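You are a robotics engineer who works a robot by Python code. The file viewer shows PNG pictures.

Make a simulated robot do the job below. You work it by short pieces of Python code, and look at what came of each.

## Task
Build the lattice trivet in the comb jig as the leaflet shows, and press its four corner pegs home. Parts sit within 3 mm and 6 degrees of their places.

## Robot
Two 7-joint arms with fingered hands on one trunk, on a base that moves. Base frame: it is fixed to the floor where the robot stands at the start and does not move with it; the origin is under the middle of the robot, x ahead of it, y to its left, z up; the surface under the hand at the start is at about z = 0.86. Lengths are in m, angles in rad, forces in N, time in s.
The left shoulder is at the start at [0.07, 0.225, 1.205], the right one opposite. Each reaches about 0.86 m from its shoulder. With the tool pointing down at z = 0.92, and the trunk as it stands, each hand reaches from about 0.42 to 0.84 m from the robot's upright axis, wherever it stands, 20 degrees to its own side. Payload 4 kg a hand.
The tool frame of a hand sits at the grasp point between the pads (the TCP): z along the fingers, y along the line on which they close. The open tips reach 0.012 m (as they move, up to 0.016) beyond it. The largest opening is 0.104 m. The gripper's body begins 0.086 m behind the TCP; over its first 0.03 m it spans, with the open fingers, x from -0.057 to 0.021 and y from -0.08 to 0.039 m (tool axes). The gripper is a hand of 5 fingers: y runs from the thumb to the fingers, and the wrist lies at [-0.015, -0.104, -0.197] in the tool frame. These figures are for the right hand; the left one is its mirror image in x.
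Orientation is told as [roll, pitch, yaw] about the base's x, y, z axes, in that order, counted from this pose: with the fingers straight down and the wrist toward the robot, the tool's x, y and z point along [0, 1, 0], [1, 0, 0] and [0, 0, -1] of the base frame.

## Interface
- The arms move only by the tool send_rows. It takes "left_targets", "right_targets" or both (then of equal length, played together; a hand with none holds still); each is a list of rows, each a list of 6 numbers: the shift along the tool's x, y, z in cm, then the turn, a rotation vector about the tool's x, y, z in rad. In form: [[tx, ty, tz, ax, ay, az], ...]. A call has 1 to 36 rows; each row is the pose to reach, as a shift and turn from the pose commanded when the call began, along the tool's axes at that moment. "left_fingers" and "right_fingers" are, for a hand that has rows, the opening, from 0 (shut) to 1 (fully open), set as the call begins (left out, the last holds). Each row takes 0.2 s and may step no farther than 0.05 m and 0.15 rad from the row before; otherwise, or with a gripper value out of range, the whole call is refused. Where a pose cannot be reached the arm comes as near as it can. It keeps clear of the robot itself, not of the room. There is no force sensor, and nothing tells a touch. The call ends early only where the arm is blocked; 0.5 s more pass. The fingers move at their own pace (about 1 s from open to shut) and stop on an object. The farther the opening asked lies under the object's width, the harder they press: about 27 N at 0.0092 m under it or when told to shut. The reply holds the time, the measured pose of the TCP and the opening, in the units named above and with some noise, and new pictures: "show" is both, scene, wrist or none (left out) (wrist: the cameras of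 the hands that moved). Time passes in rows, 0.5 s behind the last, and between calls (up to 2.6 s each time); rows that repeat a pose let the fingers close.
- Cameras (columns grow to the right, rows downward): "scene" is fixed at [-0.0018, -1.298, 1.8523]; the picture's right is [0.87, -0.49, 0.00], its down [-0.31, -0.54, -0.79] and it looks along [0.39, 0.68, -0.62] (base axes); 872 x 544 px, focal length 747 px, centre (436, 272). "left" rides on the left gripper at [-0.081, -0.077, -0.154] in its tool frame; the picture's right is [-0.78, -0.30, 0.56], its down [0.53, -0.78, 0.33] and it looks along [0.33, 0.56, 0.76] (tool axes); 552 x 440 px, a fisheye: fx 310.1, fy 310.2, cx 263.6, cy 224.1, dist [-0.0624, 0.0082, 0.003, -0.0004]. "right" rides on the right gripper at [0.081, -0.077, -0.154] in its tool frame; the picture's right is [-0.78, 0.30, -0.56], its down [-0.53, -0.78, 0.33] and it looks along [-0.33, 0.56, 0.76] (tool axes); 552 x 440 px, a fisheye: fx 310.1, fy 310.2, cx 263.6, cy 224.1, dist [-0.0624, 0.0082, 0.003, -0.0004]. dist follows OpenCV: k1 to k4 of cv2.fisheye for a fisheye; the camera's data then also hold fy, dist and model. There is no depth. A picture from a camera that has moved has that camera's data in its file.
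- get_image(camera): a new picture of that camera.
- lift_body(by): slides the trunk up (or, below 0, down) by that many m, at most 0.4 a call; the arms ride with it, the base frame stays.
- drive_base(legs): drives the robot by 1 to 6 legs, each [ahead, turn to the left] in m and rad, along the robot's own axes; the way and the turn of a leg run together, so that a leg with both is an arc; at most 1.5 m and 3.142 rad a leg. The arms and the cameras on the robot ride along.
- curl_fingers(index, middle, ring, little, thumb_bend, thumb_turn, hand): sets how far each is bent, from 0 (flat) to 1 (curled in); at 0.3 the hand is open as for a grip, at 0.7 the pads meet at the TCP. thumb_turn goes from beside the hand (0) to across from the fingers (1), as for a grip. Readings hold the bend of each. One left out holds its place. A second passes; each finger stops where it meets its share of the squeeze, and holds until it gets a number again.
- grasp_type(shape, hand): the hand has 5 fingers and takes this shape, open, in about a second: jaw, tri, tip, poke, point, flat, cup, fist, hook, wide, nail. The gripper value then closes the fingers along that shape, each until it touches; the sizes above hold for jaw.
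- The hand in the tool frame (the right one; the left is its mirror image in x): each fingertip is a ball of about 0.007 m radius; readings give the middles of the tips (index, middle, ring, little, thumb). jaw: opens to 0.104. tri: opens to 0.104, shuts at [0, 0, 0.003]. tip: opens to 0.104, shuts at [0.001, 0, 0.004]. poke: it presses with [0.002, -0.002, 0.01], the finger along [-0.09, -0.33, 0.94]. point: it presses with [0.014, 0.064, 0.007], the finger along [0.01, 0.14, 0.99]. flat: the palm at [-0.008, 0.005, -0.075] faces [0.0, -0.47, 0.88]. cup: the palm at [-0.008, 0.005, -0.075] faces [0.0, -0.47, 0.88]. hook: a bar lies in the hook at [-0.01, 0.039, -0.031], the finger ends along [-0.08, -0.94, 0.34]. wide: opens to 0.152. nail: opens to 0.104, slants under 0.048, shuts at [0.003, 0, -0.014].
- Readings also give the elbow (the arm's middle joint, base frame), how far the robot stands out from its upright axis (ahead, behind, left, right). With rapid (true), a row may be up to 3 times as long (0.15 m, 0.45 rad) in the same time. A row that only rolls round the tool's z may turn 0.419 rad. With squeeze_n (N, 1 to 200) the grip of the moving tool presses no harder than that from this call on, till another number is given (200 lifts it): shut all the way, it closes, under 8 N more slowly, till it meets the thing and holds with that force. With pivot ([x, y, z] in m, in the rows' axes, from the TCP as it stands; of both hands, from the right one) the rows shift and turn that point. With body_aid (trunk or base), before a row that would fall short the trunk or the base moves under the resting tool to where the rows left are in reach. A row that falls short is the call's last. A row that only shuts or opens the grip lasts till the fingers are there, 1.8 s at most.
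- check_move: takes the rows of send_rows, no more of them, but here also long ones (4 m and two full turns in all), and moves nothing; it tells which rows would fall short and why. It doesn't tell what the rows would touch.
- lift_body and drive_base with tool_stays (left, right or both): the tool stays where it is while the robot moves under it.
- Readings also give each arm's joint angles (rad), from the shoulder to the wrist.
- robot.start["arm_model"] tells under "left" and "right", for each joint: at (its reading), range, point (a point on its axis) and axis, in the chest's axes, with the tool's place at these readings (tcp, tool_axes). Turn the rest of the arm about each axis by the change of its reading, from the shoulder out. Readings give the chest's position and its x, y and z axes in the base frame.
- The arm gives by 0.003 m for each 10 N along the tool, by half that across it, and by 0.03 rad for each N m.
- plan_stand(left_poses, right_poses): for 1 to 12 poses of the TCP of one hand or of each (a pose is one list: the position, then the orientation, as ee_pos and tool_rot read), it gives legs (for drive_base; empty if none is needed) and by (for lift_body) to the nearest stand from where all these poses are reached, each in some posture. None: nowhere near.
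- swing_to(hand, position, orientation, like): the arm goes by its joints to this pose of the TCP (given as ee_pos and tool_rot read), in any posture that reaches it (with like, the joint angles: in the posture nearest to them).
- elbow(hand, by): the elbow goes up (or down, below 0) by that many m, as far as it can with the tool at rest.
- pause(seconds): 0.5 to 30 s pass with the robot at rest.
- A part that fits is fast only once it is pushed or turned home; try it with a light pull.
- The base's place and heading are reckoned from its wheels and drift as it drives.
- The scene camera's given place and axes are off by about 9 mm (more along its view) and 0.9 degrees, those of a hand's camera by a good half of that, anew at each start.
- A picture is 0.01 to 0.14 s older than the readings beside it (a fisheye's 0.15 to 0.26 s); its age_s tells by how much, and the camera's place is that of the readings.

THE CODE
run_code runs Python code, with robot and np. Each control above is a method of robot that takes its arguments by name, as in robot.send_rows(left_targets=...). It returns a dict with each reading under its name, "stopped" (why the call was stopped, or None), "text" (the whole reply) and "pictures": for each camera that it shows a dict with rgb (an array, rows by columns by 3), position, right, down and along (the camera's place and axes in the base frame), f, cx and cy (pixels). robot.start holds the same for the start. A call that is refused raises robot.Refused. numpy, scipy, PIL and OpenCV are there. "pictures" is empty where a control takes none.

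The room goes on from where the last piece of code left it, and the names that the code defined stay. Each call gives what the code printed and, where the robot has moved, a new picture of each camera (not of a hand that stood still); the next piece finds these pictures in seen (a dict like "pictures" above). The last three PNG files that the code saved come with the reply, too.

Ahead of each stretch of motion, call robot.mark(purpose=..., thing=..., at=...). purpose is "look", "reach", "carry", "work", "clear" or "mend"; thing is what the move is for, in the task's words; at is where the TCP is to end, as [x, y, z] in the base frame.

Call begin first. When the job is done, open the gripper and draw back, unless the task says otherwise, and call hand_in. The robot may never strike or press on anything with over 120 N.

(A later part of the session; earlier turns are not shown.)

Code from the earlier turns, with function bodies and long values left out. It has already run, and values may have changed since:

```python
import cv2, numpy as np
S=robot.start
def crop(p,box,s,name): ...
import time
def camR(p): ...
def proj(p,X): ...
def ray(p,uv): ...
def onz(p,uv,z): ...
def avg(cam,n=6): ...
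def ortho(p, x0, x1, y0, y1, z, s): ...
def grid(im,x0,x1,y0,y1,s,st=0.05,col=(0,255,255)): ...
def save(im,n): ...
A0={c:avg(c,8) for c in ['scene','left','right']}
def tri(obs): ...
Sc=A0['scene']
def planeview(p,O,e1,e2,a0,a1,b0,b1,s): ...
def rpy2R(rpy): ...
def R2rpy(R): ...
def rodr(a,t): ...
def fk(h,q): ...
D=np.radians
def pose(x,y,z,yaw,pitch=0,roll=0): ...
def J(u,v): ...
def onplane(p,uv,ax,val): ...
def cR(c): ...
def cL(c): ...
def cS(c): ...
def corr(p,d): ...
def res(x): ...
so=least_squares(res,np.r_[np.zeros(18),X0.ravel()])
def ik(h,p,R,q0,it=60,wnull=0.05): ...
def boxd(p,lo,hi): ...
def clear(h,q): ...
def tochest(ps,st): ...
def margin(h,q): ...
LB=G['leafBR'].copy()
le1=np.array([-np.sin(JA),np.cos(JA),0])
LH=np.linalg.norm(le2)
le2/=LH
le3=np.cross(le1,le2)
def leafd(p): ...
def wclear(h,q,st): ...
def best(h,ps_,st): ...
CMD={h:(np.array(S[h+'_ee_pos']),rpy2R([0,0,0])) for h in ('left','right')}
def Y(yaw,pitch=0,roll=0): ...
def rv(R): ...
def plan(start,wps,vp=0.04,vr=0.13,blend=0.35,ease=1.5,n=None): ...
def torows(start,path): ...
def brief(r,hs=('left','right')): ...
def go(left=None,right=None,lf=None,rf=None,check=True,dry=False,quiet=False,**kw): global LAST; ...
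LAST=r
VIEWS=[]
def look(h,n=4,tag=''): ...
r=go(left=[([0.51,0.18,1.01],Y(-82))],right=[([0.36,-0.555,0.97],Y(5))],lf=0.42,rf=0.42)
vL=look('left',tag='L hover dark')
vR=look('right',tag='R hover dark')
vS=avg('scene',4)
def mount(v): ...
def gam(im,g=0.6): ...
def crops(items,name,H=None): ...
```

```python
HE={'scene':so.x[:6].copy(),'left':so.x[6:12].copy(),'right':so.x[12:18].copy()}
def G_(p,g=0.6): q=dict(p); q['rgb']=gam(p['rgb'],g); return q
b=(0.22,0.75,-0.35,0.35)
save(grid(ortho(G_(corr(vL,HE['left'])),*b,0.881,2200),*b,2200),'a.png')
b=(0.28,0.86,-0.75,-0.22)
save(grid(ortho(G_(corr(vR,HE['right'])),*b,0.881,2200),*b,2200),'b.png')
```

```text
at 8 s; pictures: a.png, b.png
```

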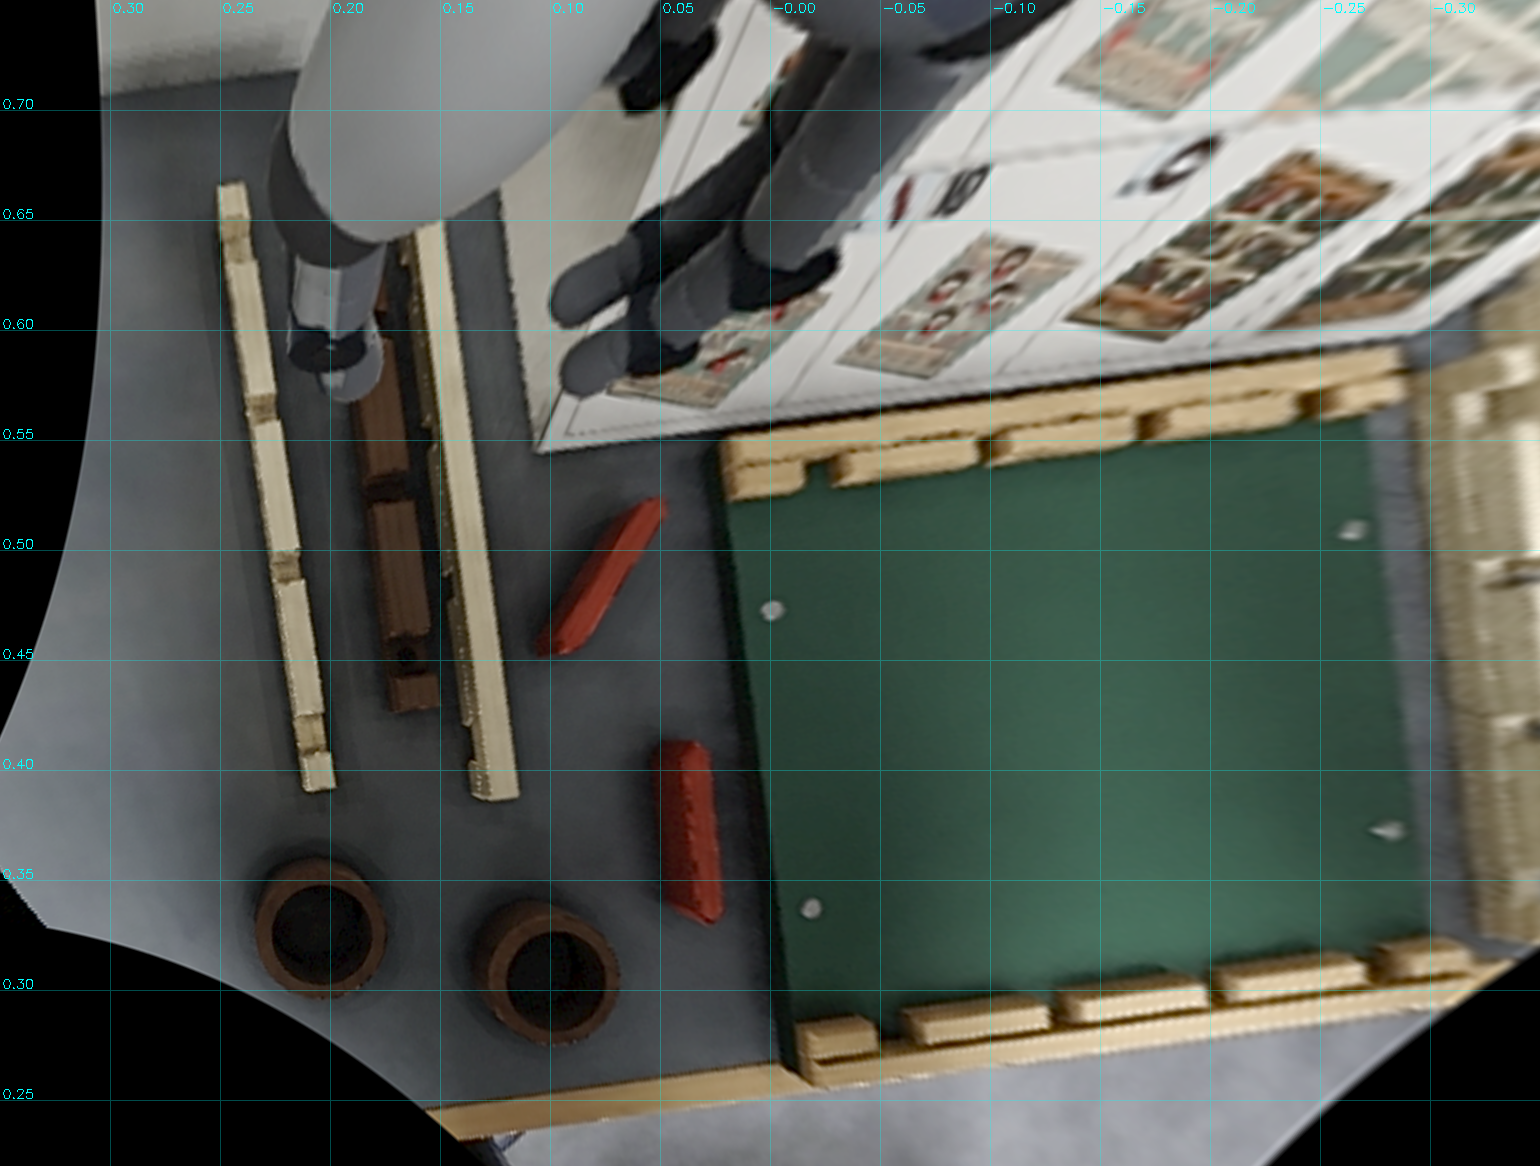

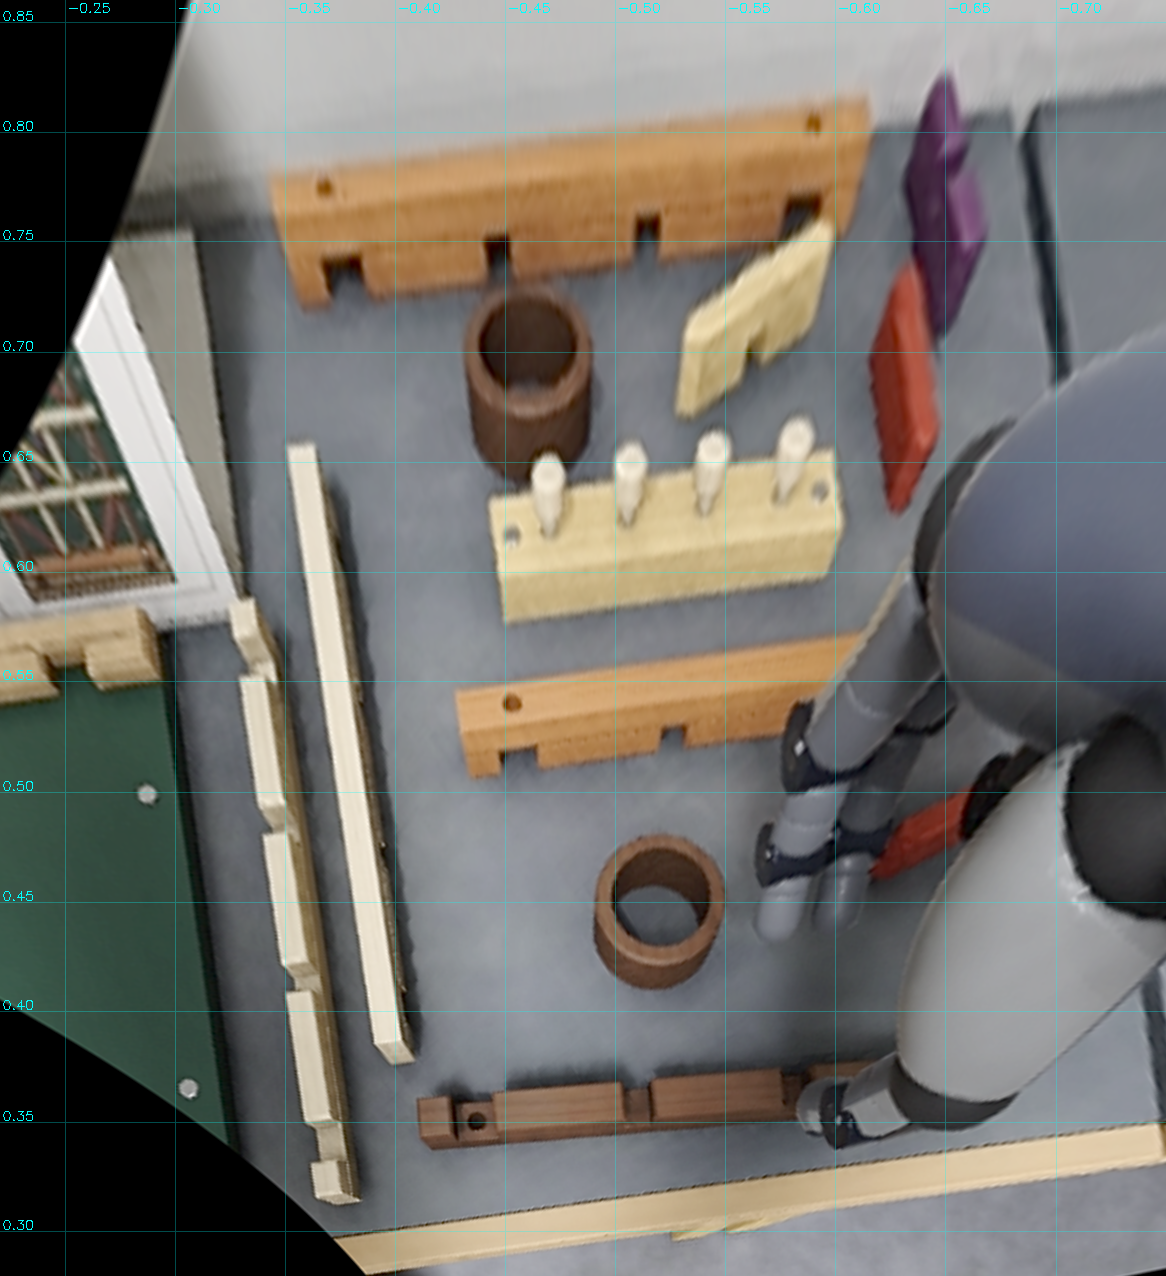

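```python
src=r'''
import numpy as np, cv2
from scipy.ndimage import map_coordinates, gaussian_filter
from scipy.spatial.transform import Rotation as Rot
def loft(rings):
    # rings: list of (n,3) arrays, convex solid
    return np.array(rings,float)
def cbox(x0,x1,y0,y1,z0,z1,cx0=0,cx1=0,cy=0,ch=0):
    r=lambda a,b,c,d,z:[[a,c,z],[b,c,z],[b,d,z],[a,d,z]]
    if ch==0: return loft([r(x0,x1,y0,y1,z0),r(x0,x1,y0,y1,z1)])
    sg=np.sign(z1-z0)
    return loft([r(x0,x1,y0,y1,z0),r(x0,x1,y0,y1,z1-sg*ch),r(x0+cx0,x1-cx1,y0+cy,y1-cy,z1)])
def cyl(x,y,r,z0,z1,n=16,ch=0):
    a=np.arange(n)*2*np.pi/n; f=lambda r,z:np.stack([x+r*np.cos(a),y+r*np.sin(a),np.full(n,z)],1)
    return loft([f(r,z0),f(r,z1)] if ch==0 else [f(r,z0),f(r,z1-ch),f(r-ch,z1)])
def shape(kind,P):
    H=P['H']; out=[]; curves=[]
    if kind in('dark','lup','ldn','orange'):
        w=(P['wd'] if kind in('dark','orange') else P['wl'])/2; L=P['L']/2; a=P['a']; b=P['b']; ni=P['ni']/2; no=P['no']/2; c=P['c']
        up=kind in('dark','lup'); zt=H if up else 0; zb=0 if up else H
        out.append(cbox(-L,L,-w,w,zb,H/2))
        for x0,x1 in[(-L,-b-no),(-b+no,-a-ni),(-a+ni,a-ni),(a+ni,b-no),(b+no,L)]:
            out.append(cbox(x0,x1,-w,w,H/2,zt,c,c,P['cs'],c))
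        if kind in('dark','orange'):
            for s in(-1,1): curves.append(cyl(s*b,0,P['rh'],0,H if kind=='orange' else H/2,12)[1])
    elif kind=='jig':
        t=P['t']; W=P['jw']/2; u0=P['ju0'];u1=P['ju1'];u2=P['ju2']; h=P['jh']; c=P['jc']; a=P['a'];b=P['b'];si=P['si']/2;so=P['so']/2
        out.append(cbox(-u2,u2,-W,W,-t,0))
        for s in(-1,1):
            x0,x1=sorted([s*u1,s*u2]); out.append(cbox(x0,x1,-W,W,0,h,c,c,c,c))
            x0,x1=sorted([s*u0,s*u1])
            for y0,y1 in[(-W,-b-so),(-b+so,-a-si),(-a+si,a-si),(a+si,b-so),(b+so,W)]: out.append(cbox(x0,x1,y0,y1,0,h,c,c,c,c))
            for s2 in(-1,1): out.append(cyl(s*P['su'],s2*P['sv'],P['sr'],0,P['sh'],10))
    elif kind in('red','purple','yellow'):
        L=P['dL']/2; w=P['dw']/2; c=P['dc']; n=P['dn']/2; H=P['dH']
        def hexr(x0,x1,z,i=0):
            A=[[x0+w+i*.41,w-i,z],[x0+i*1.41,0,z],[x0+w+i*.41,-w+i,z]] if x0<-L+1e-9 else [[x0+i,w-i,z],[x0+i,-w+i,z]]
            B=[[x1-w-i*.41,-w+i,z],[x1-i*1.41,0,z],[x1-w-i*.41,w-i,z]] if x1>L-1e-9 else [[x1-i,-w+i,z],[x1-i,w-i,z]]
            return A+B
        if kind=='red': out.append(loft([hexr(-L,L,0,c),hexr(-L,L,c),hexr(-L,L,H-c),hexr(-L,L,H,c)]))
        else:
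            zs=(0,c,H/2,H-c,H) if kind=='purple' else (H,H-c,H/2,c,0)
            out.append(loft([hexr(-L,L,zs[0],c),hexr(-L,L,zs[1]),hexr(-L,L,zs[2])]))
            for x0,x1 in[(-L,-n),(n,L)]: out.append(loft([hexr(x0,x1,zs[2]),hexr(x0,x1,zs[3]),hexr(x0,x1,zs[4],c)]))
    elif kind=='ring':
        H=P['rH'];c=P['rc'];R=P['rR'];r=P['rr']
        out.append(loft([cyl(0,0,R-c,0,1,32)[0],cyl(0,0,R,c,1,32)[0],cyl(0,0,R,H-c,1,32)[0],cyl(0,0,R-c,H,1,32)[0]])); curves.append(cyl(0,0,r,0,H,32)[1])
    elif kind=='block':
        out.append(cbox(-P['bL']/2,P['bL']/2,-P['bw']/2,P['bw']/2,0,P['bh']))
    elif kind=='peg':  # origin: underside of the head
        out.append(cyl(0,0,P['pr'],0,P['ph'],16,P['pc'])); out.append(cyl(0,0,P['ps'],-P['pl'],0,12))
    return out,curves
def objT(P,n):
    R=Rot.from_euler('xyz',[P.get(n+'.r',0),P.get(n+'.p',0),P[n+'.a']]).as_matrix()
    z=P['zt']+P.get(n+'.z',0)+(P['t'] if n=='jig' else 0)
    t=np.array([P[n+'.x'],P[n+'.y'],z])
    par=PARENT.get(n)
    if par is not None:
        Rp,tp=objT(P,par); t[2]=P.get(n+'.z',0); return Rp@R,Rp@t+tp
    return R,t
PARENT={}
def verts(kind,P):
    so,cu=shape(kind,P); return np.concatenate([s.reshape(-1,3) for s in so]+cu)
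def topo(kind,P):
    so,cu=shape(kind,P); E=[];PL=[];o=0
    for s in so:
        m,n,_=s.shape; c=s.reshape(-1,3).mean(0); pl=[]
        def face(pts):
            pts=np.array(pts); nn=np.cross(pts-pts[0],np.roll(pts,-1,0)-pts[0]).sum(0); nn/=np.linalg.norm(nn)+1e-15
            if nn@(pts.mean(0)-c)<0: nn=-nn
            pl.append(np.r_[nn,(pts@nn).max()])
        face(s[0]);face(s[-1])
        for i in range(m):
            for j in range(n):
                E.append((o+i*n+j,o+i*n+(j+1)%n,0))
                if i<m-1: E.append((o+i*n+j,o+(i+1)*n+j,0)); face([s[i,j],s[i,(j+1)%n],s[i+1,(j+1)%n],s[i+1,j]])
        PL.append(np.array(pl)); o+=m*n
    for c in cu:
        n=len(c)
        for j in range(n): E.append((o+j,o+(j+1)%n,1))
        o+=n
    return np.array(E),PL
def cast(scene,O,Dr):
    best=np.full(len(Dr),9.);oid=np.full(len(Dr),-1);nor=np.zeros((len(Dr),3));nor[:,2]=1
    for k,(R,t,PL,rad) in enumerate(scene):
        o=R.T@(O-t); d=Dr@R; b=d@o; I=np.nonzero(o@o-b*b<rad*rad)[0]
        if len(I)==0: continue
        d=d[I]
        for pl in PL:
            den=d@pl[:,:3].T; num=pl[:,3]-pl[:,:3]@o; tt=num/np.where(np.abs(den)<1e-12,1e-12,den)
            ti=np.where(den<0,tt,-9); j=ti.argmax(1); t0=ti.max(1); t1=np.where(den>=0,tt,9).min(1)
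            h=(t0<t1)&(t0>0)&(t0<best[I]); K=I[h]; best[K]=t0[h]; oid[K]=k; nor[K]=pl[j[h],:3]@R.T
    return best,oid,nor
'''
exec(src)
PR=dict(zt=0.858,H=0.024,L=0.274,wd=0.018,wl=0.012,a=0.036,b=0.111,ni=0.013,no=0.019,c=0.002,cs=0.001,rh=0.004,
 t=0.008,jw=0.31,ju0=0.123,ju1=0.138,ju2=0.15,jh=0.011,jc=0.002,si=0.013,so=0.019,su=0.07,sv=0.138,sr=0.004,sh=0.0015,
 dL=0.083,dw=0.010,dc=0.0015,dn=0.011,dH=0.024,rH=0.024,rc=0.0015,rR=0.0295,rr=0.0225,bL=0.16,bw=0.034,bh=0.016,pr=0.007,ph=0.01,pc=0.001,ps=0.004,pl=0.02)
KIND={}
def add(n,k,x,y,a,z=None):
    KIND[n]=k; PR[n+'.x']=x;PR[n+'.y']=y;PR[n+'.a']=D(a)
    if z is not None: PR[n+'.z']=z
add('jig','jig',0.4175,-0.153,8)
add('dkR','dark',0.362,-0.546,94.5);add('luR','lup',0.452,-0.349,7.8);add('ldR','ldn',0.523,-0.375,7.8)
add('o1','orange',0.555,-0.564,98.2);add('o2','orange',0.787,-0.479,97.5)
add('dkL','dark',0.564,0.178,6);add('luL','lup',0.528,0.225,8.3);add('ldL','ldn',0.523,0.138,7.5)
add('rd1','red',0.488,0.075,-34);add('rd2','red',0.37,0.035,7);add('rd3','red',0.703,-0.63,12);add('rd4','red',0.5,-0.672,122)
add('pur','purple',0.788,-0.654,8);add('yel','yellow',0.733,-0.565,128)
add('rg1','ring',0.327,0.204,0);add('rg2','ring',0.305,0.098,0);add('rg3','ring',0.452,-0.52,0);add('rg4','ring',0.70,-0.46,0)
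add('blk','block',0.634,-0.524,98)
for c in HE:
    for i in range(6): PR['%s%d'%(c,i)]=HE[c][i]
src2=r'''
def camof(v,P):
    c=v.get('h','scene'); d=np.array([P['%s%d'%(c,i)] for i in range(6)]); q=corr(v,d)
    k=v.get('id')
    if k is not None:
        e=np.array([P.get('v%s_%d'%(k,i),0) for i in range(6)]); Q=Rot.from_rotvec(e[3:]).as_matrix()
        q['position']=q['position']+e[:3]
        for a in('right','down','along'): q[a]=Q@q[a]
    return q
PALM=np.array([(552,440),(405,440),(408,398),(385,372),(365,332),(345,340),(320,362),(290,370),(268,358),(272,320),(295,282),(325,258),(352,250),(336,225),(330,195),(333,175),(350,165),(390,182),(440,228),(487,280),(510,272),(552,283)])
def handmask(v):
    m=np.zeros(v['rgb'].shape[:2],np.uint8); h=v.get('h')
    if h is None:
        for pg in v.get('polys',[]): cv2.fillPoly(m,[np.array(pg,np.int32)],1)
        return m
    R=camR(v); tips=np.array(v['rd'][h+'_fingertips']); s=1 if h=='right' else -1
    cam=dict(v); cam['position']=np.array([s*.0808,-.077,-.1543]); 
    Rt=np.array([[-0.7757,0.2985,-0.556],[-0.5356,-0.7765,0.332],[-0.333,0.5555,0.762]])
    if s<0: Rt=Rt*[-1,1,1]; Rt[0]*=-1
    cam['right'],cam['down'],cam['along']=Rt; cam=corr(cam,np.array([PR['%s%d'%(h,i)] for i in range(6)]))
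    pg=PALM.copy()
    if s<0: pg=np.stack([2*263.6-pg[:,0]-22,pg[:,1]+6],1)
    cv2.fillPoly(m,[pg.astype(np.int32)],1); m=cv2.dilate(m,np.ones((7,7),np.uint8))
    for i,tp in enumerate(tips):
        if i<2: ch=[tp,tp+[0,0.008,-0.02],(tp+[0,0.008,-0.02])*[1,.5,.5]+[0,0.023,-0.034],np.array([tp[0],0.026,-0.078])]
        elif i<4: ch=[tp,np.array([tp[0],0.03,-0.06])]
        else: ch=[tp,tp*[1,.8,1]+[0,-0.012,-0.028],np.array([0,-0.035,-0.08])]
        for a,b in zip(ch[:-1],ch[1:]):
            for t in np.linspace(0,1,6):
                c=a+(b-a)*t; uv=proj(cam,c); r=(0.008 if a is tp and t<.5 else 0.0105)/np.linalg.norm(c-cam['position'])*310+2
                cv2.circle(m,(int(uv[0]),int(uv[1])),int(r),1,-1)
    yy,xx=np.mgrid[:440,:552]; m[np.hypot(xx-263.6,yy-224.1)>318]=1
    for pg in v.get('polys',[]): cv2.fillPoly(m,[np.array(pg,np.int32)],1)
    return m
def leafsolid():
    r=[[LB+le3*k,LB+le1*0.425+le3*k,LB+le1*0.425+le2*LH+le3*k,LB+le2*LH+le3*k] for k in(0,1)]
    n=le3; return (np.eye(3),np.zeros(3),[np.array([np.r_[n,n@LB+.001],np.r_[-n,-n@LB+.001],np.r_[-le1,-le1@LB+.004],np.r_[le1,le1@LB+.43],np.r_[-le2,-le2@LB],np.r_[le2,le2@LB+LH]])],9)
def samples(v,P,names,occ=None,sp=3.0,off=1.0,minang=50):
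    cam=camof(v,P); O=cam['position']; occ=list(occ or KIND); mask=v.get('mask')
    if mask is None: mask=v['mask']=handmask(v)
    tp={k:topo(k,P) for k in set(KIND[n] for n in occ)}; Vs={k:verts(k,P) for k in tp}
    scene=[objT(P,n)+(tp[KIND[n]][1],np.linalg.norm(Vs[KIND[n]],axis=1).max()) for n in occ]+[leafsolid()]
    out={}; Hh,Ww=mask.shape
    for n in names:
        k=occ.index(n); R,t=scene[k][:2]; E=tp[KIND[n]][0]; V=Vs[KIND[n]]@R.T+t; uv=proj(cam,V)
        if ((V-O)@cam['along']).max()<0.02: continue
        ln=np.linalg.norm(uv[E[:,0]]-uv[E[:,1]],axis=1); rnd=(KIND[n] in('ring','peg'))|(E[:,2]==1)
        cnt=np.where(rnd,np.ceil(ln/sp),np.maximum(np.floor((ln-2)/sp),ln>2)).astype(int).clip(0,150)
        ei=np.repeat(np.arange(len(E)),cnt)
        if len(ei)==0: continue
        tt=np.concatenate([(np.arange(c)+.5)/c for c in cnt if c]); i0,i1,cv_=E[ei].T
        X=V[i0]+(V[i1]-V[i0])*tt[:,None]; u=proj(cam,X); tg=proj(cam,X+(V[i1]-V[i0])*1e-3)-u; tg/=np.linalg.norm(tg,axis=1)[:,None]+1e-15; nr=np.stack([-tg[:,1],tg[:,0]],1)
        ok=(u[:,0]>5)&(u[:,0]<Ww-6)&(u[:,1]>5)&(u[:,1]<Hh-6); ok[ok]=mask[u[ok,1].round().astype(int),u[ok,0].round().astype(int)]==0
        i0,i1,cv_,tt,X,u,nr=[a[ok] for a in(i0,i1,cv_,tt,X,u,nr)]
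        if len(u)==0: continue
        dist=np.linalg.norm(X-O,axis=1)
        (ta,ia,na),(tb,ib,nb)=[cast(scene,O,ray(cam,u+s*nr*0.04)) for s in(-1,1)]
        tm=np.minimum(ta,tb); vis=(np.abs(tm-dist)<0.0012)&((ia==k)|(ib==k))
        sil=(ia!=ib)|(np.abs(ta-tb)>0.003); cre=(na*nb).sum(1)<np.cos(np.radians(minang))
        ok=vis&(sil|cre|(cv_==1))
        if KIND[n] in('ring','peg'): ok&=(sil|(cv_==1))
        w=np.where(sil|(cv_==1),1.,0.6)
        if ok.any(): out[n]=dict(i0=i0[ok],i1=i1[ok],t=tt[ok],u=u[ok],n=nr[ok],w=w[ok],dist=dist[ok])
    return out
def feat(v):
    if 'feat' not in v:
        f=(v['rgb']/255.)**0.7*255; v['feat']=[gaussian_filter(f[...,c],0.6) for c in range(3)]
    return v['feat']
def search(v,s,rng):
    f=feat(v); st=0.25; o=np.arange(-rng-1,rng+1.001,st); tg=np.stack([s['n'][:,1],-s['n'][:,0]],1); pr=0
    for k in(-1,0,1):
        uv=s['u'][:,None]+s['n'][:,None]*o[None,:,None]+tg[:,None]*k*0.9
        pr=pr+np.stack([map_coordinates(c,[uv[...,1],uv[...,0]],order=1,mode='nearest') for c in f],-1)/3
    g=pr[:,4:]-pr[:,:-4]; lum=g.mean(-1,keepdims=True); g=np.sqrt(lum[...,0]**2+3*((g-lum)**2).sum(-1)); oo=o[2:-2]
    pk=np.zeros_like(g,bool); pk[:,1:-1]=(g[:,1:-1]>=g[:,:-2])&(g[:,1:-1]>g[:,2:])
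    sc=np.where(pk,g*np.exp(-0.5*(oo/(rng*0.8))**2),0); j=sc.argmax(1).clip(1,len(oo)-2); I=np.arange(len(j))
    a,b,c=g[I,j-1],g[I,j],g[I,j+1]; d=oo[j]+st*np.clip(0.5*(a-c)/(a-2*b+c-1e-9),-1,1)
    s['d']=d; s['m']=s['u']+s['n']*d[:,None]; s['q']=s['w']*np.clip((b-2)/10,0,1)*(sc.max(1)>0)
def fit(views,names,free,prior={},rngs=(4,3,2,1.5),P=None,verbose=True,sig=0.7,extra=None):
    P=PR if P is None else P; free=list(free); x0={k:P.get(k,0) for k in free}
    for k in free: P[k]=x0[k]
    for rng in rngs:
        SS=[]
        for v in views:
            nm=[n for n in names if n in v.get('objs',names)]
            ss=samples(v,P,nm,occ=v.get('objs'))
            for n,s in ss.items(): search(v,s,rng if 'h' in v else max(1.2,rng*.6)); SS.append((v,n,s))
        def rs(P,only=None):
            out=[];Vc={};cc={}
            for v,n,s in SS:
                if only is not None and not only(v,n): out.append(None); continue
                if KIND[n] not in Vc: Vc[KIND[n]]=verts(KIND[n],P)
                if id(v) not in cc: cc[id(v)]=camof(v,P)
                V=Vc[KIND[n]]; R,t=objT(P,n); X=(V[s['i0']]+(V[s['i1']]-V[s['i0']])*s['t'][:,None])@R.T+t
                out.append(((proj(cc[id(v)],X)-s['m'])*s['n']).sum(1))
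            return out
        r0=rs(P); r=np.concatenate(r0); Jm=np.zeros((len(r),len(free)))
        for i,k in enumerate(free):
            Q=dict(P);Q[k]+=1e-5
            if '.' in k: o=k.split('.')[0]; only=lambda v,n:n==o or PARENT.get(n)==o
            elif k[0]=='v' and '_' in k: only=lambda v,n:'v%s'%v.get('id')==k.split('_')[0]
            else: only=None
            Jm[:,i]=np.concatenate([np.zeros(len(a)) if b is None else (b-a)/1e-5 for a,b in zip(r0,rs(Q,only))])
        q=np.concatenate([s['q']*v.get('wt',1) for v,n,s in SS]); dx=np.zeros(len(free))
        pm=np.array([prior[k][0] if k in prior else x0[k] for k in free]); pw=np.array([1/prior[k][1]**2 if k in prior else 1/(0.1 if k[-2:] in('.a','.r','.p') else 0.004)**2 for k in free]); xc=np.array([P[k] for k in free])
        for it in range(6):
            e=r+Jm@dx; w=q/(1+(e/(rng*0.3))**2)/sig**2
            A=Jm.T@(Jm*w[:,None])+np.diag(pw); g=Jm.T@(w*r)+pw*(xc-pm)
            dx=-np.linalg.solve(A,g)
        for k,d in zip(free,dx): P[k]+=d
    e=r+Jm@dx; sd=dict(zip(free,np.sqrt(np.diag(np.linalg.inv(A)))))
    if verbose: print('n',len(e),'med|e| %.2f'%np.median(np.abs(e[q>0.3*q.max()])))
    fit.SS=SS; fit.e=e; fit.q=q
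    return sd
def overlay(v,names=None,box=None,s=3,P=None,g=0.6,showmask=False):
    P=P or PR; ss=samples(v,P,[n for n in (names or KIND) if n in v.get('objs',KIND)],occ=v.get('objs'),sp=max(1.2,6/s))
    im=gam(v['rgb'],g)
    if showmask: im=(im*(1-0.3*v['mask'][...,None]*[0,1,0])).astype(np.uint8)
    box=box or (0,0,im.shape[1],im.shape[0]); im=cv2.resize(im[box[1]:box[3],box[0]:box[2]],None,fx=s,fy=s,interpolation=cv2.INTER_CUBIC)
    for n,a in ss.items():
        for u in (a['u']+.5-box[:2])*s-.5: cv2.circle(im,(int(u[0]*16),int(u[1]*16)),14,(0,255,255),-1,cv2.LINE_AA,4)
    return im
def show(keys,sd=None): print(' '.join('%s=%.2f'%(k,np.degrees(PR[k]) if k[-2:] in('.a','.r','.p') else PR[k]*1e3)+('(%.2f)'%(np.degrees(sd[k]) if k[-2:] in('.a','.r','.p') else sd[k]*1e3) if sd else '') for k in keys))
def xya(*ns): return [n+e for n in ns for e in('.x','.y','.a') if not(KIND[n] in('ring','peg') and e=='.a')]
'''
exec(src2)
for v,h in((A0['left'],'left'),(A0['right'],'right')): v['h']=h; v['rd']={k:a for k,a in S.items() if k not in('pictures','text','arm_model')}; v['cmd']=None
VIEWS=[A0['left'],A0['right'],vL,vR]
for i,v in enumerate(VIEWS): v['id']=i
vS['polys']=[[(0,0),(240,0),(240,100),(200,290),(310,275),(345,285),(440,335),(440,385),(385,400),(350,360),(100,370),(0,370)],[(270,0),(335,0),(335,152),(285,152)]]
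t=time.time()
save(overlay(vL,showmask=True,s=2.5),'a.png');save(overlay(vR,showmask=True,s=2.5),'b.png');print(time.time()-t)
```

```text
1.4551255702972412
at 8 s; pictures: a.png, b.png
```

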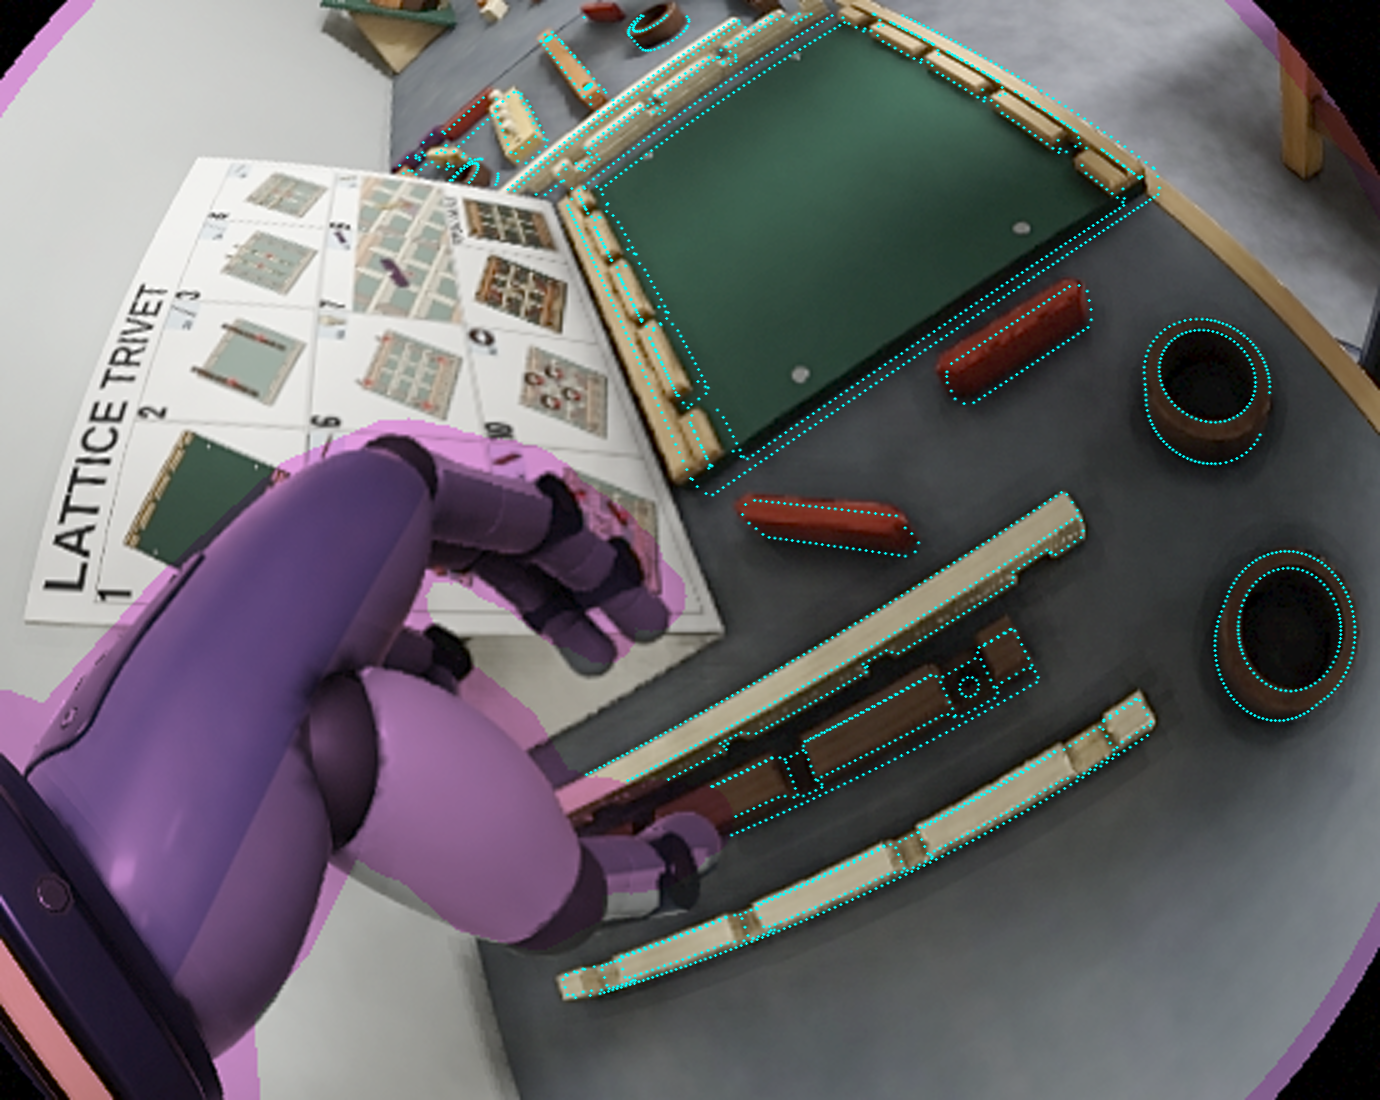

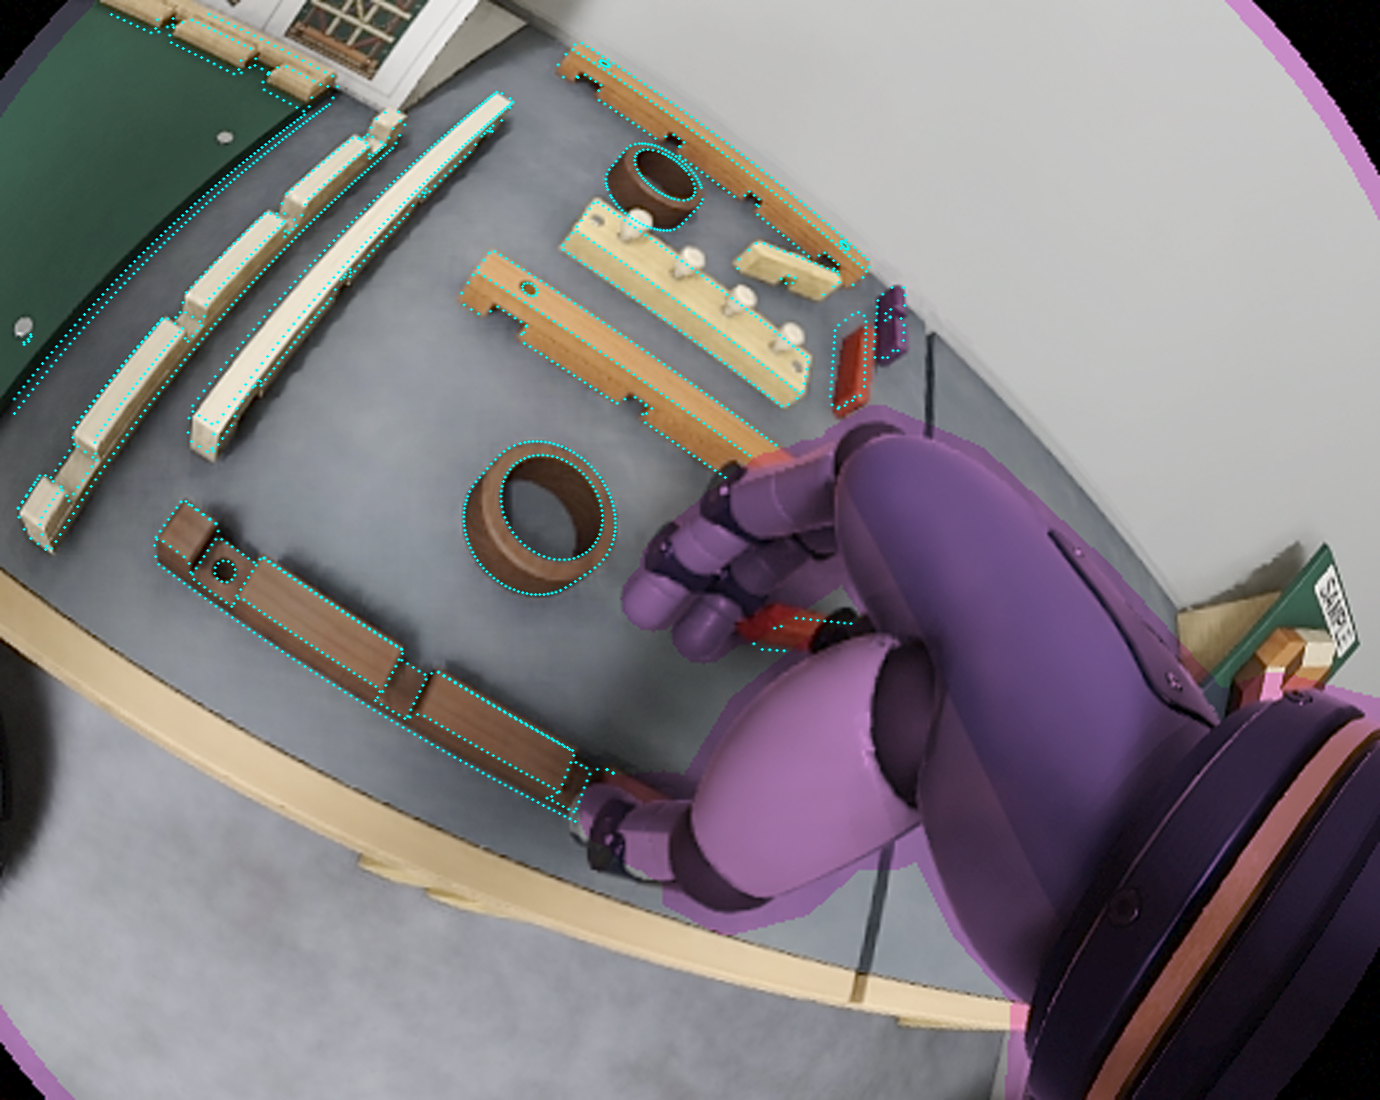

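```python
src=src.replace("out.append(cyl(s*P['su'],s2*P['sv'],P['sr'],0,P['sh'],10))","curves.append(cyl(s*P['su'],s2*P['sv'],P['sr'],0,P['sh'],12)[1]); out.append(cyl(s*P['su'],s2*P['sv'],P['sr'],0,P['sh'],12))")
src2=src2.replace("2*263.6-pg[:,0]-22,pg[:,1]+6","2*263.6-pg[:,0]-27,pg[:,1]+12")
exec(src);exec(src2)
for v in VIEWS: v.pop('mask',None)
PR['jw']=0.302; PR['jig.x']=0.4185;PR['jig.y']=-0.154
PR['dkL.y']=0.174;PR['rd3.x']=0.693;PR['rd4.x']=0.497;PR['rd4.y']=-0.668;PR['rd4.a']=D(118)
Sc['polys']=[[(0,0),(440,0),(440,265),(400,265),(350,285),(300,290),(250,400),(0,420)]]
HEK=['%s%d'%(c,i) for c in('left','right','scene') for i in range(6)]
PRI={k:(0,(0.003 if int(k[-1])<3 else 0.005)*(2 if k[0]=='s' else 1)) for k in HEK}
bars=['dkR','luR','ldR','o1','o2','dkL','luL','ldL']
allp=['jig']+bars+['rd1','rd2','rd3','rd4','pur','yel','rg1','rg2','rg3','rg4','blk']
t=time.time()
vs=VIEWS+[vS]
sd=fit(vs,allp,HEK+xya(*allp)+['zt','jw'],PRI,rngs=(7,6,5,4))
show(HEK,sd);print(time.time()-t)
dims=['H','L','wd','wl','a','b','t','jw','ju0','ju2','jh','su','sv','sr','dL','dw','dH','rH','rR','rr','bL','bw','bh']
sd=fit(vs,allp,HEK+xya(*allp)+['zt']+dims,PRI,rngs=(4,3,2.5,2,2))
show(HEK,sd);show(['zt']+dims,sd);show(xya(*allp),sd);print(time.time()-t)
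save(overlay(vL,s=3.5,box=(200,0,552,410)),'a.png');save(overlay(vR,s=3.7,box=(0,0,400,340)),'b.png')
```

```text
n 7801 med|e| 0.34
left0=3.56(1.04) left1=-3.99(0.72) left2=5.08(1.38) left3=-1.93(0.77) left4=-0.06(0.68) left5=-6.62(0.94) right0=0.06(1.22) right1=-1.80(0.69) right2=-3.62(1.46) right3=1.55(0.79) right4=2.77(0.75) right5=4.47(0.96) scene0=-12.84(2.06) scene1=-2.52(1.73) scene2=4.12(1.32) scene3=-13.29(0.68) scene4=12.48(1.14) scene5=0.03(0.87)
3.4517853260040283
n 7811 med|e| 0.19
left0=1.24(1.04) left1=-3.36(0.72) left2=6.59(1.38) left3=-0.26(0.78) left4=2.80(0.71) left5=-8.67(0.96) right0=-0.52(1.23) right1=-3.61(0.75) right2=-3.98(1.47) right3=0.25(0.82) right4=2.95(0.77) right5=8.36(0.98) scene0=-17.62(2.10) scene1=-7.98(1.77) scene2=3.68(1.51) scene3=-16.25(0.72) scene4=16.28(1.16) scene5=0.86(0.89)
zt=862.07(1.79) H=23.64(0.11) L=271.57(0.26) wd=18.30(0.08) wl=12.40(0.06) a=36.13(0.10) b=110.84(0.11) t=10.94(0.14) jw=299.90(0.24) ju0=123.53(0.14) ju2=149.06(0.13) jh=10.68(0.21) su=69.97(0.16) sv=136.06(0.19) sr=4.30(0.11) dL=83.25(0.36) dw=12.00(0.21) dH=23.90(0.26) rH=23.62(0.16) rR=29.53(0.06) rr=22.35(0.05) bL=160.32(0.45) bw=37.06(0.26) bh=16.93(0.22)
jig.x=421.89(0.33) jig.y=-153.92(0.36) jig.a=7.77(0.08) dkR.x=363.99(0.78) dkR.y=-543.98(0.54) dkR.a=94.52(0.09) luR.x=453.47(0.55) luR.y=-349.35(0.39) luR.a=8.16(0.09) ldR.x=521.45(0.60) ldR.y=-376.88(0.34) ldR.a=8.13(0.09) o1.x=554.35(0.79) o1.y=-562.42(0.41) o1.a=97.78(0.09) o2.x=786.95(0.70) o2.y=-479.67(0.40) o2.a=97.03(0.10) dkL.x=561.80(0.29) dkL.y=173.84(0.23) dkL.a=7.65(0.14) luL.x=526.16(0.31) luL.y=220.18(0.22) luL.a=8.43(0.08) ldL.x=521.97(0.32) ldL.y=137.05(0.21) ldL.a=7.58(0.09) rd1.x=486.97(0.36) rd1.y=70.94(0.34) rd1.a=-32.76(0.32) rd2.x=371.39(0.39) rd2.y=29.91(0.42) rd2.a=5.11(0.39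) rd3.x=696.48(0.98) rd3.y=-636.07(0.45) rd3.a=6.82(0.48) rd4.x=496.93(0.94) rd4.y=-661.93(0.62) rd4.a=116.50(0.47) pur.x=783.83(1.01) pur.y=-655.56(0.50) pur.a=11.41(0.56) yel.x=730.79(0.84) yel.y=-564.80(0.47) yel.a=125.74(0.50) rg1.x=326.96(0.35) rg1.y=200.74(0.43) rg2.x=306.03(0.31) rg2.y=96.37(0.47) rg3.x=451.65(0.75) rg3.y=-518.72(0.44) rg4.x=701.48(0.68) rg4.y=-460.13(0.33) blk.x=634.12(0.75) blk.y=-523.18(0.39) blk.a=97.72(0.15)
8.826766729354858
at 8 s; pictures: a.png, b.png
```

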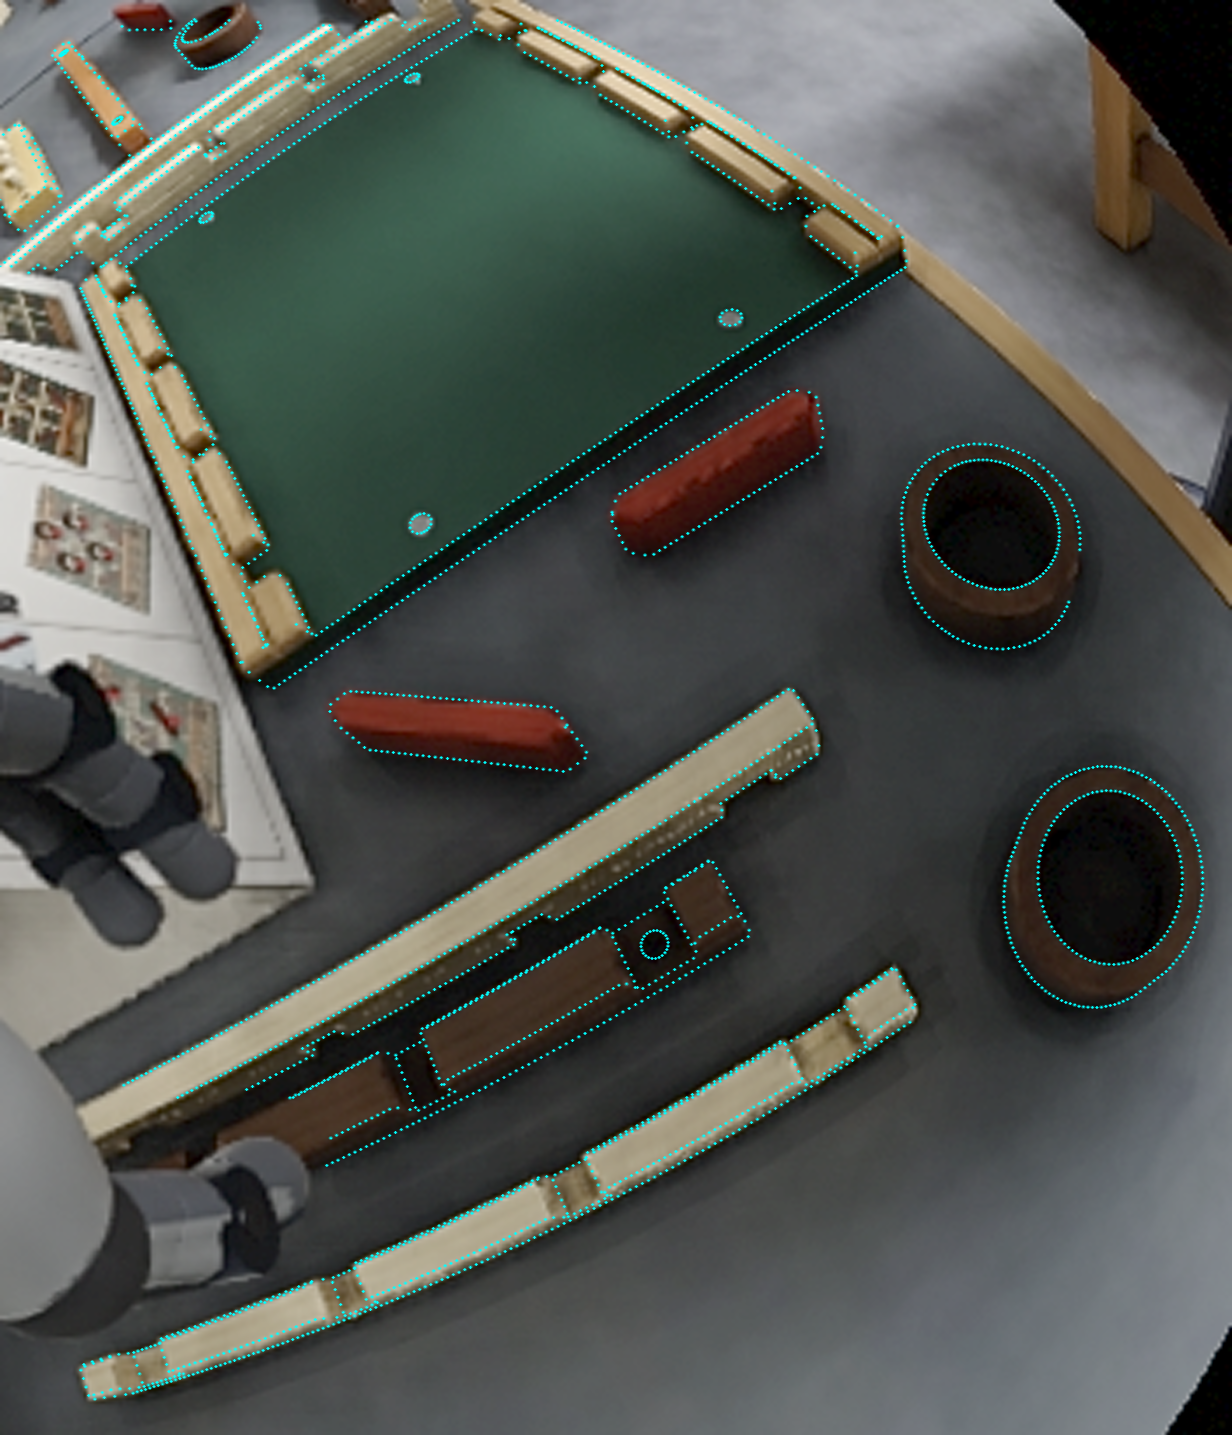

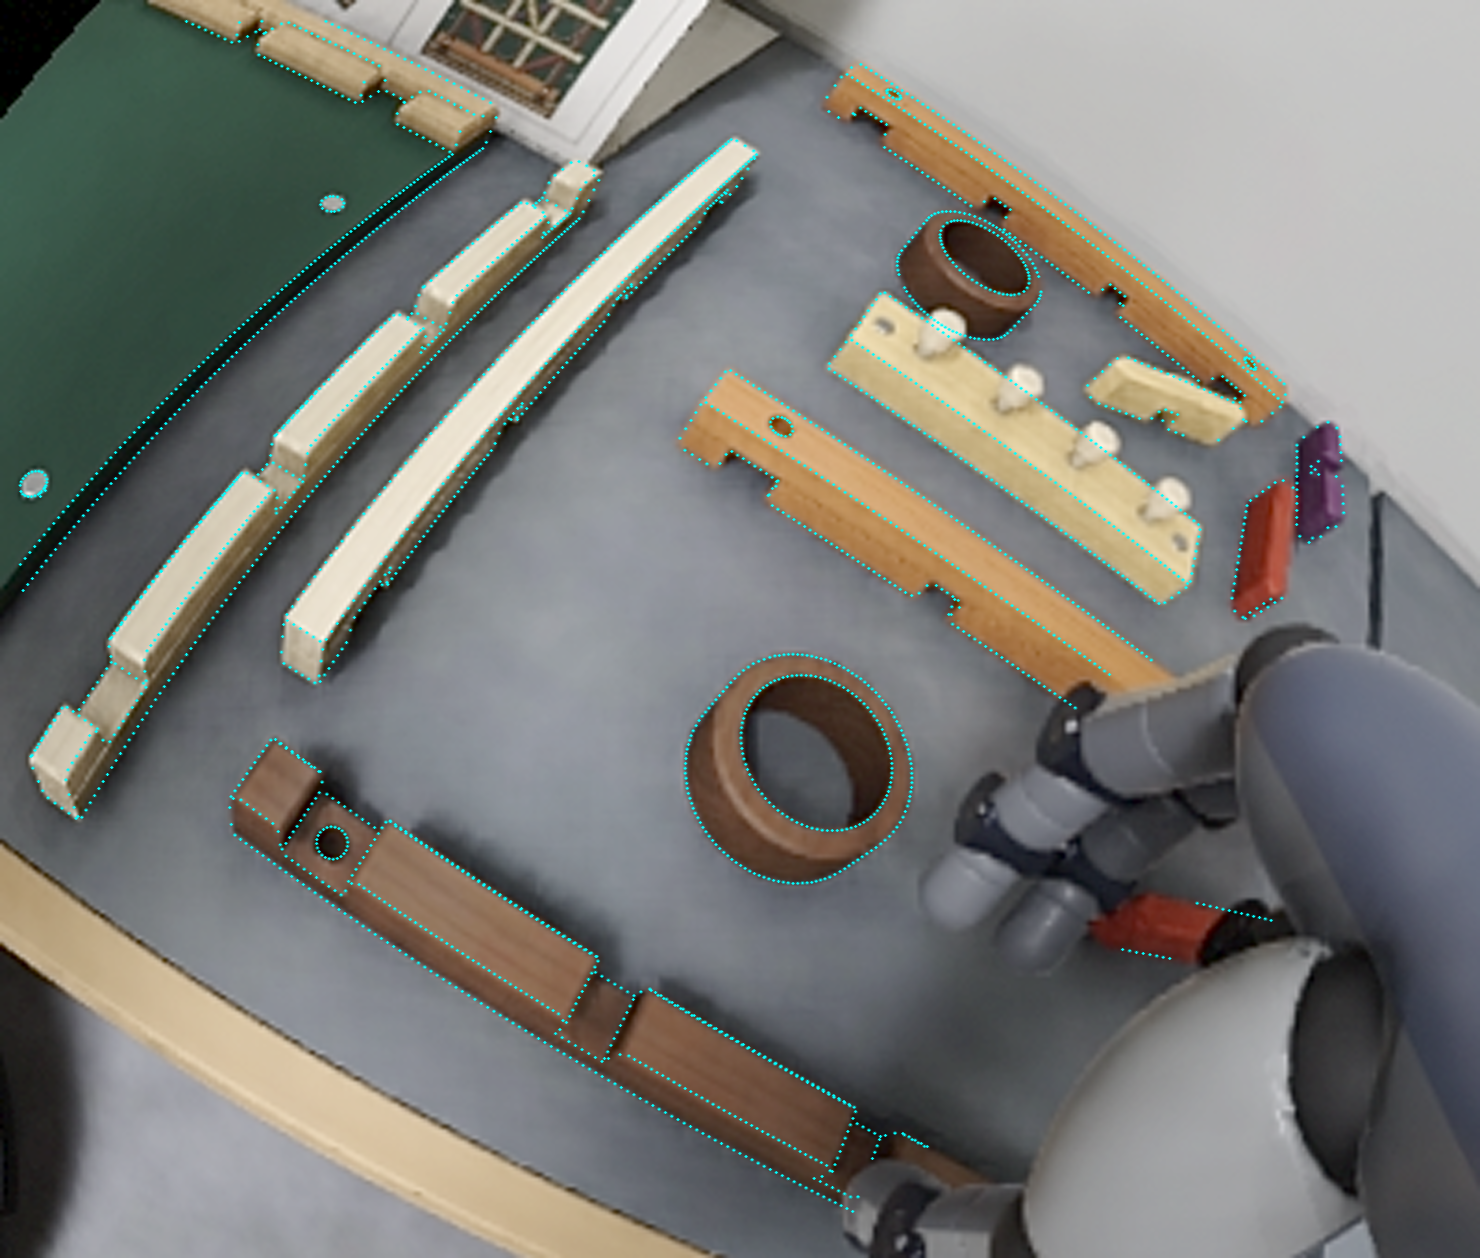

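```python
MT={'right':(np.array([.0808,-.077,-.1543]),),'left':(np.array([-.0808,-.077,-.1543]),)}
for v in VIEWS:
    h=v['h']; p=np.array(v['rd'][h+'_ee_pos']); R=rpy2R(v['rd'][h+'_tool_rot'])
    print(h,np.round(R.T@(v['position']-p),4),np.round((R.T@camR(v)).T.ravel(),4))
def toolcam(h,P=None):
    P=P or PR; s=1 if h=='right' else -1
    Rt=np.array([[-0.7755,0.2980,-0.5560],[-0.5357,-0.7765,0.3320],[-0.3330,0.5555,0.7620]])
    if s<0: Rt=Rt*[-1,1,1]; Rt[0]*=-1
    cam={k:VIEWS[0][k] for k in('f','fy','cx','cy','dist')}; cam['position']=np.array([s*.0808,-.077,-.1543]); cam['right'],cam['down'],cam['along']=Rt
    return corr(cam,np.array([P['%s%d'%(h,i)] for i in range(6)]))
def tipview(v,s=7,r=22):
    h=v['h']; cam=toolcam(h); ims=[]
    for i in(0,1,4):
        tp=np.array(v['rd'][h+'_fingertips'][i]); u=proj(cam,tp); x,y=u.round().astype(int)
        im=cv2.resize(gam(v['rgb'][y-r:y+r,x-r:x+r]),None,fx=s,fy=s,interpolation=cv2.INTER_CUBIC)
        d=tp-cam['position']; e1=np.cross(d,[0,0,1]);e1/=np.linalg.norm(e1);e2=np.cross(d,e1);e2/=np.linalg.norm(e2)
        for a in np.arange(0,6.28,0.2):
            q=(proj(cam,tp+0.007*(np.cos(a)*e1+np.sin(a)*e2))-[x-r,y-r]+.5)*s; cv2.circle(im,(int(q[0]),int(q[1])),1,(0,255,255),-1)
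        ims.append(im)
    return np.concatenate(ims,1)
save(np.concatenate([tipview(v) for v in VIEWS],0),'a.png')
```

```text
left [-0.0822 -0.0755 -0.1539] [-0.7762 -0.2981  0.5556  0.5365 -0.7751  0.3337  0.3311  0.5571  0.7615]
right [ 0.0792 -0.0765 -0.1546] [-0.776   0.2972 -0.5563 -0.5348 -0.7776  0.3307 -0.3343  0.5542  0.7623]
left [-0.0812 -0.0764 -0.1535] [-0.7747 -0.2971  0.5582  0.536  -0.7769  0.3303  0.3355  0.555   0.7612]
right [ 0.0804 -0.078  -0.1553] [-0.7767  0.2949 -0.5566 -0.5344 -0.7762  0.3345 -0.3334  0.5572  0.7605]
at 8 s; pictures: a.png
```

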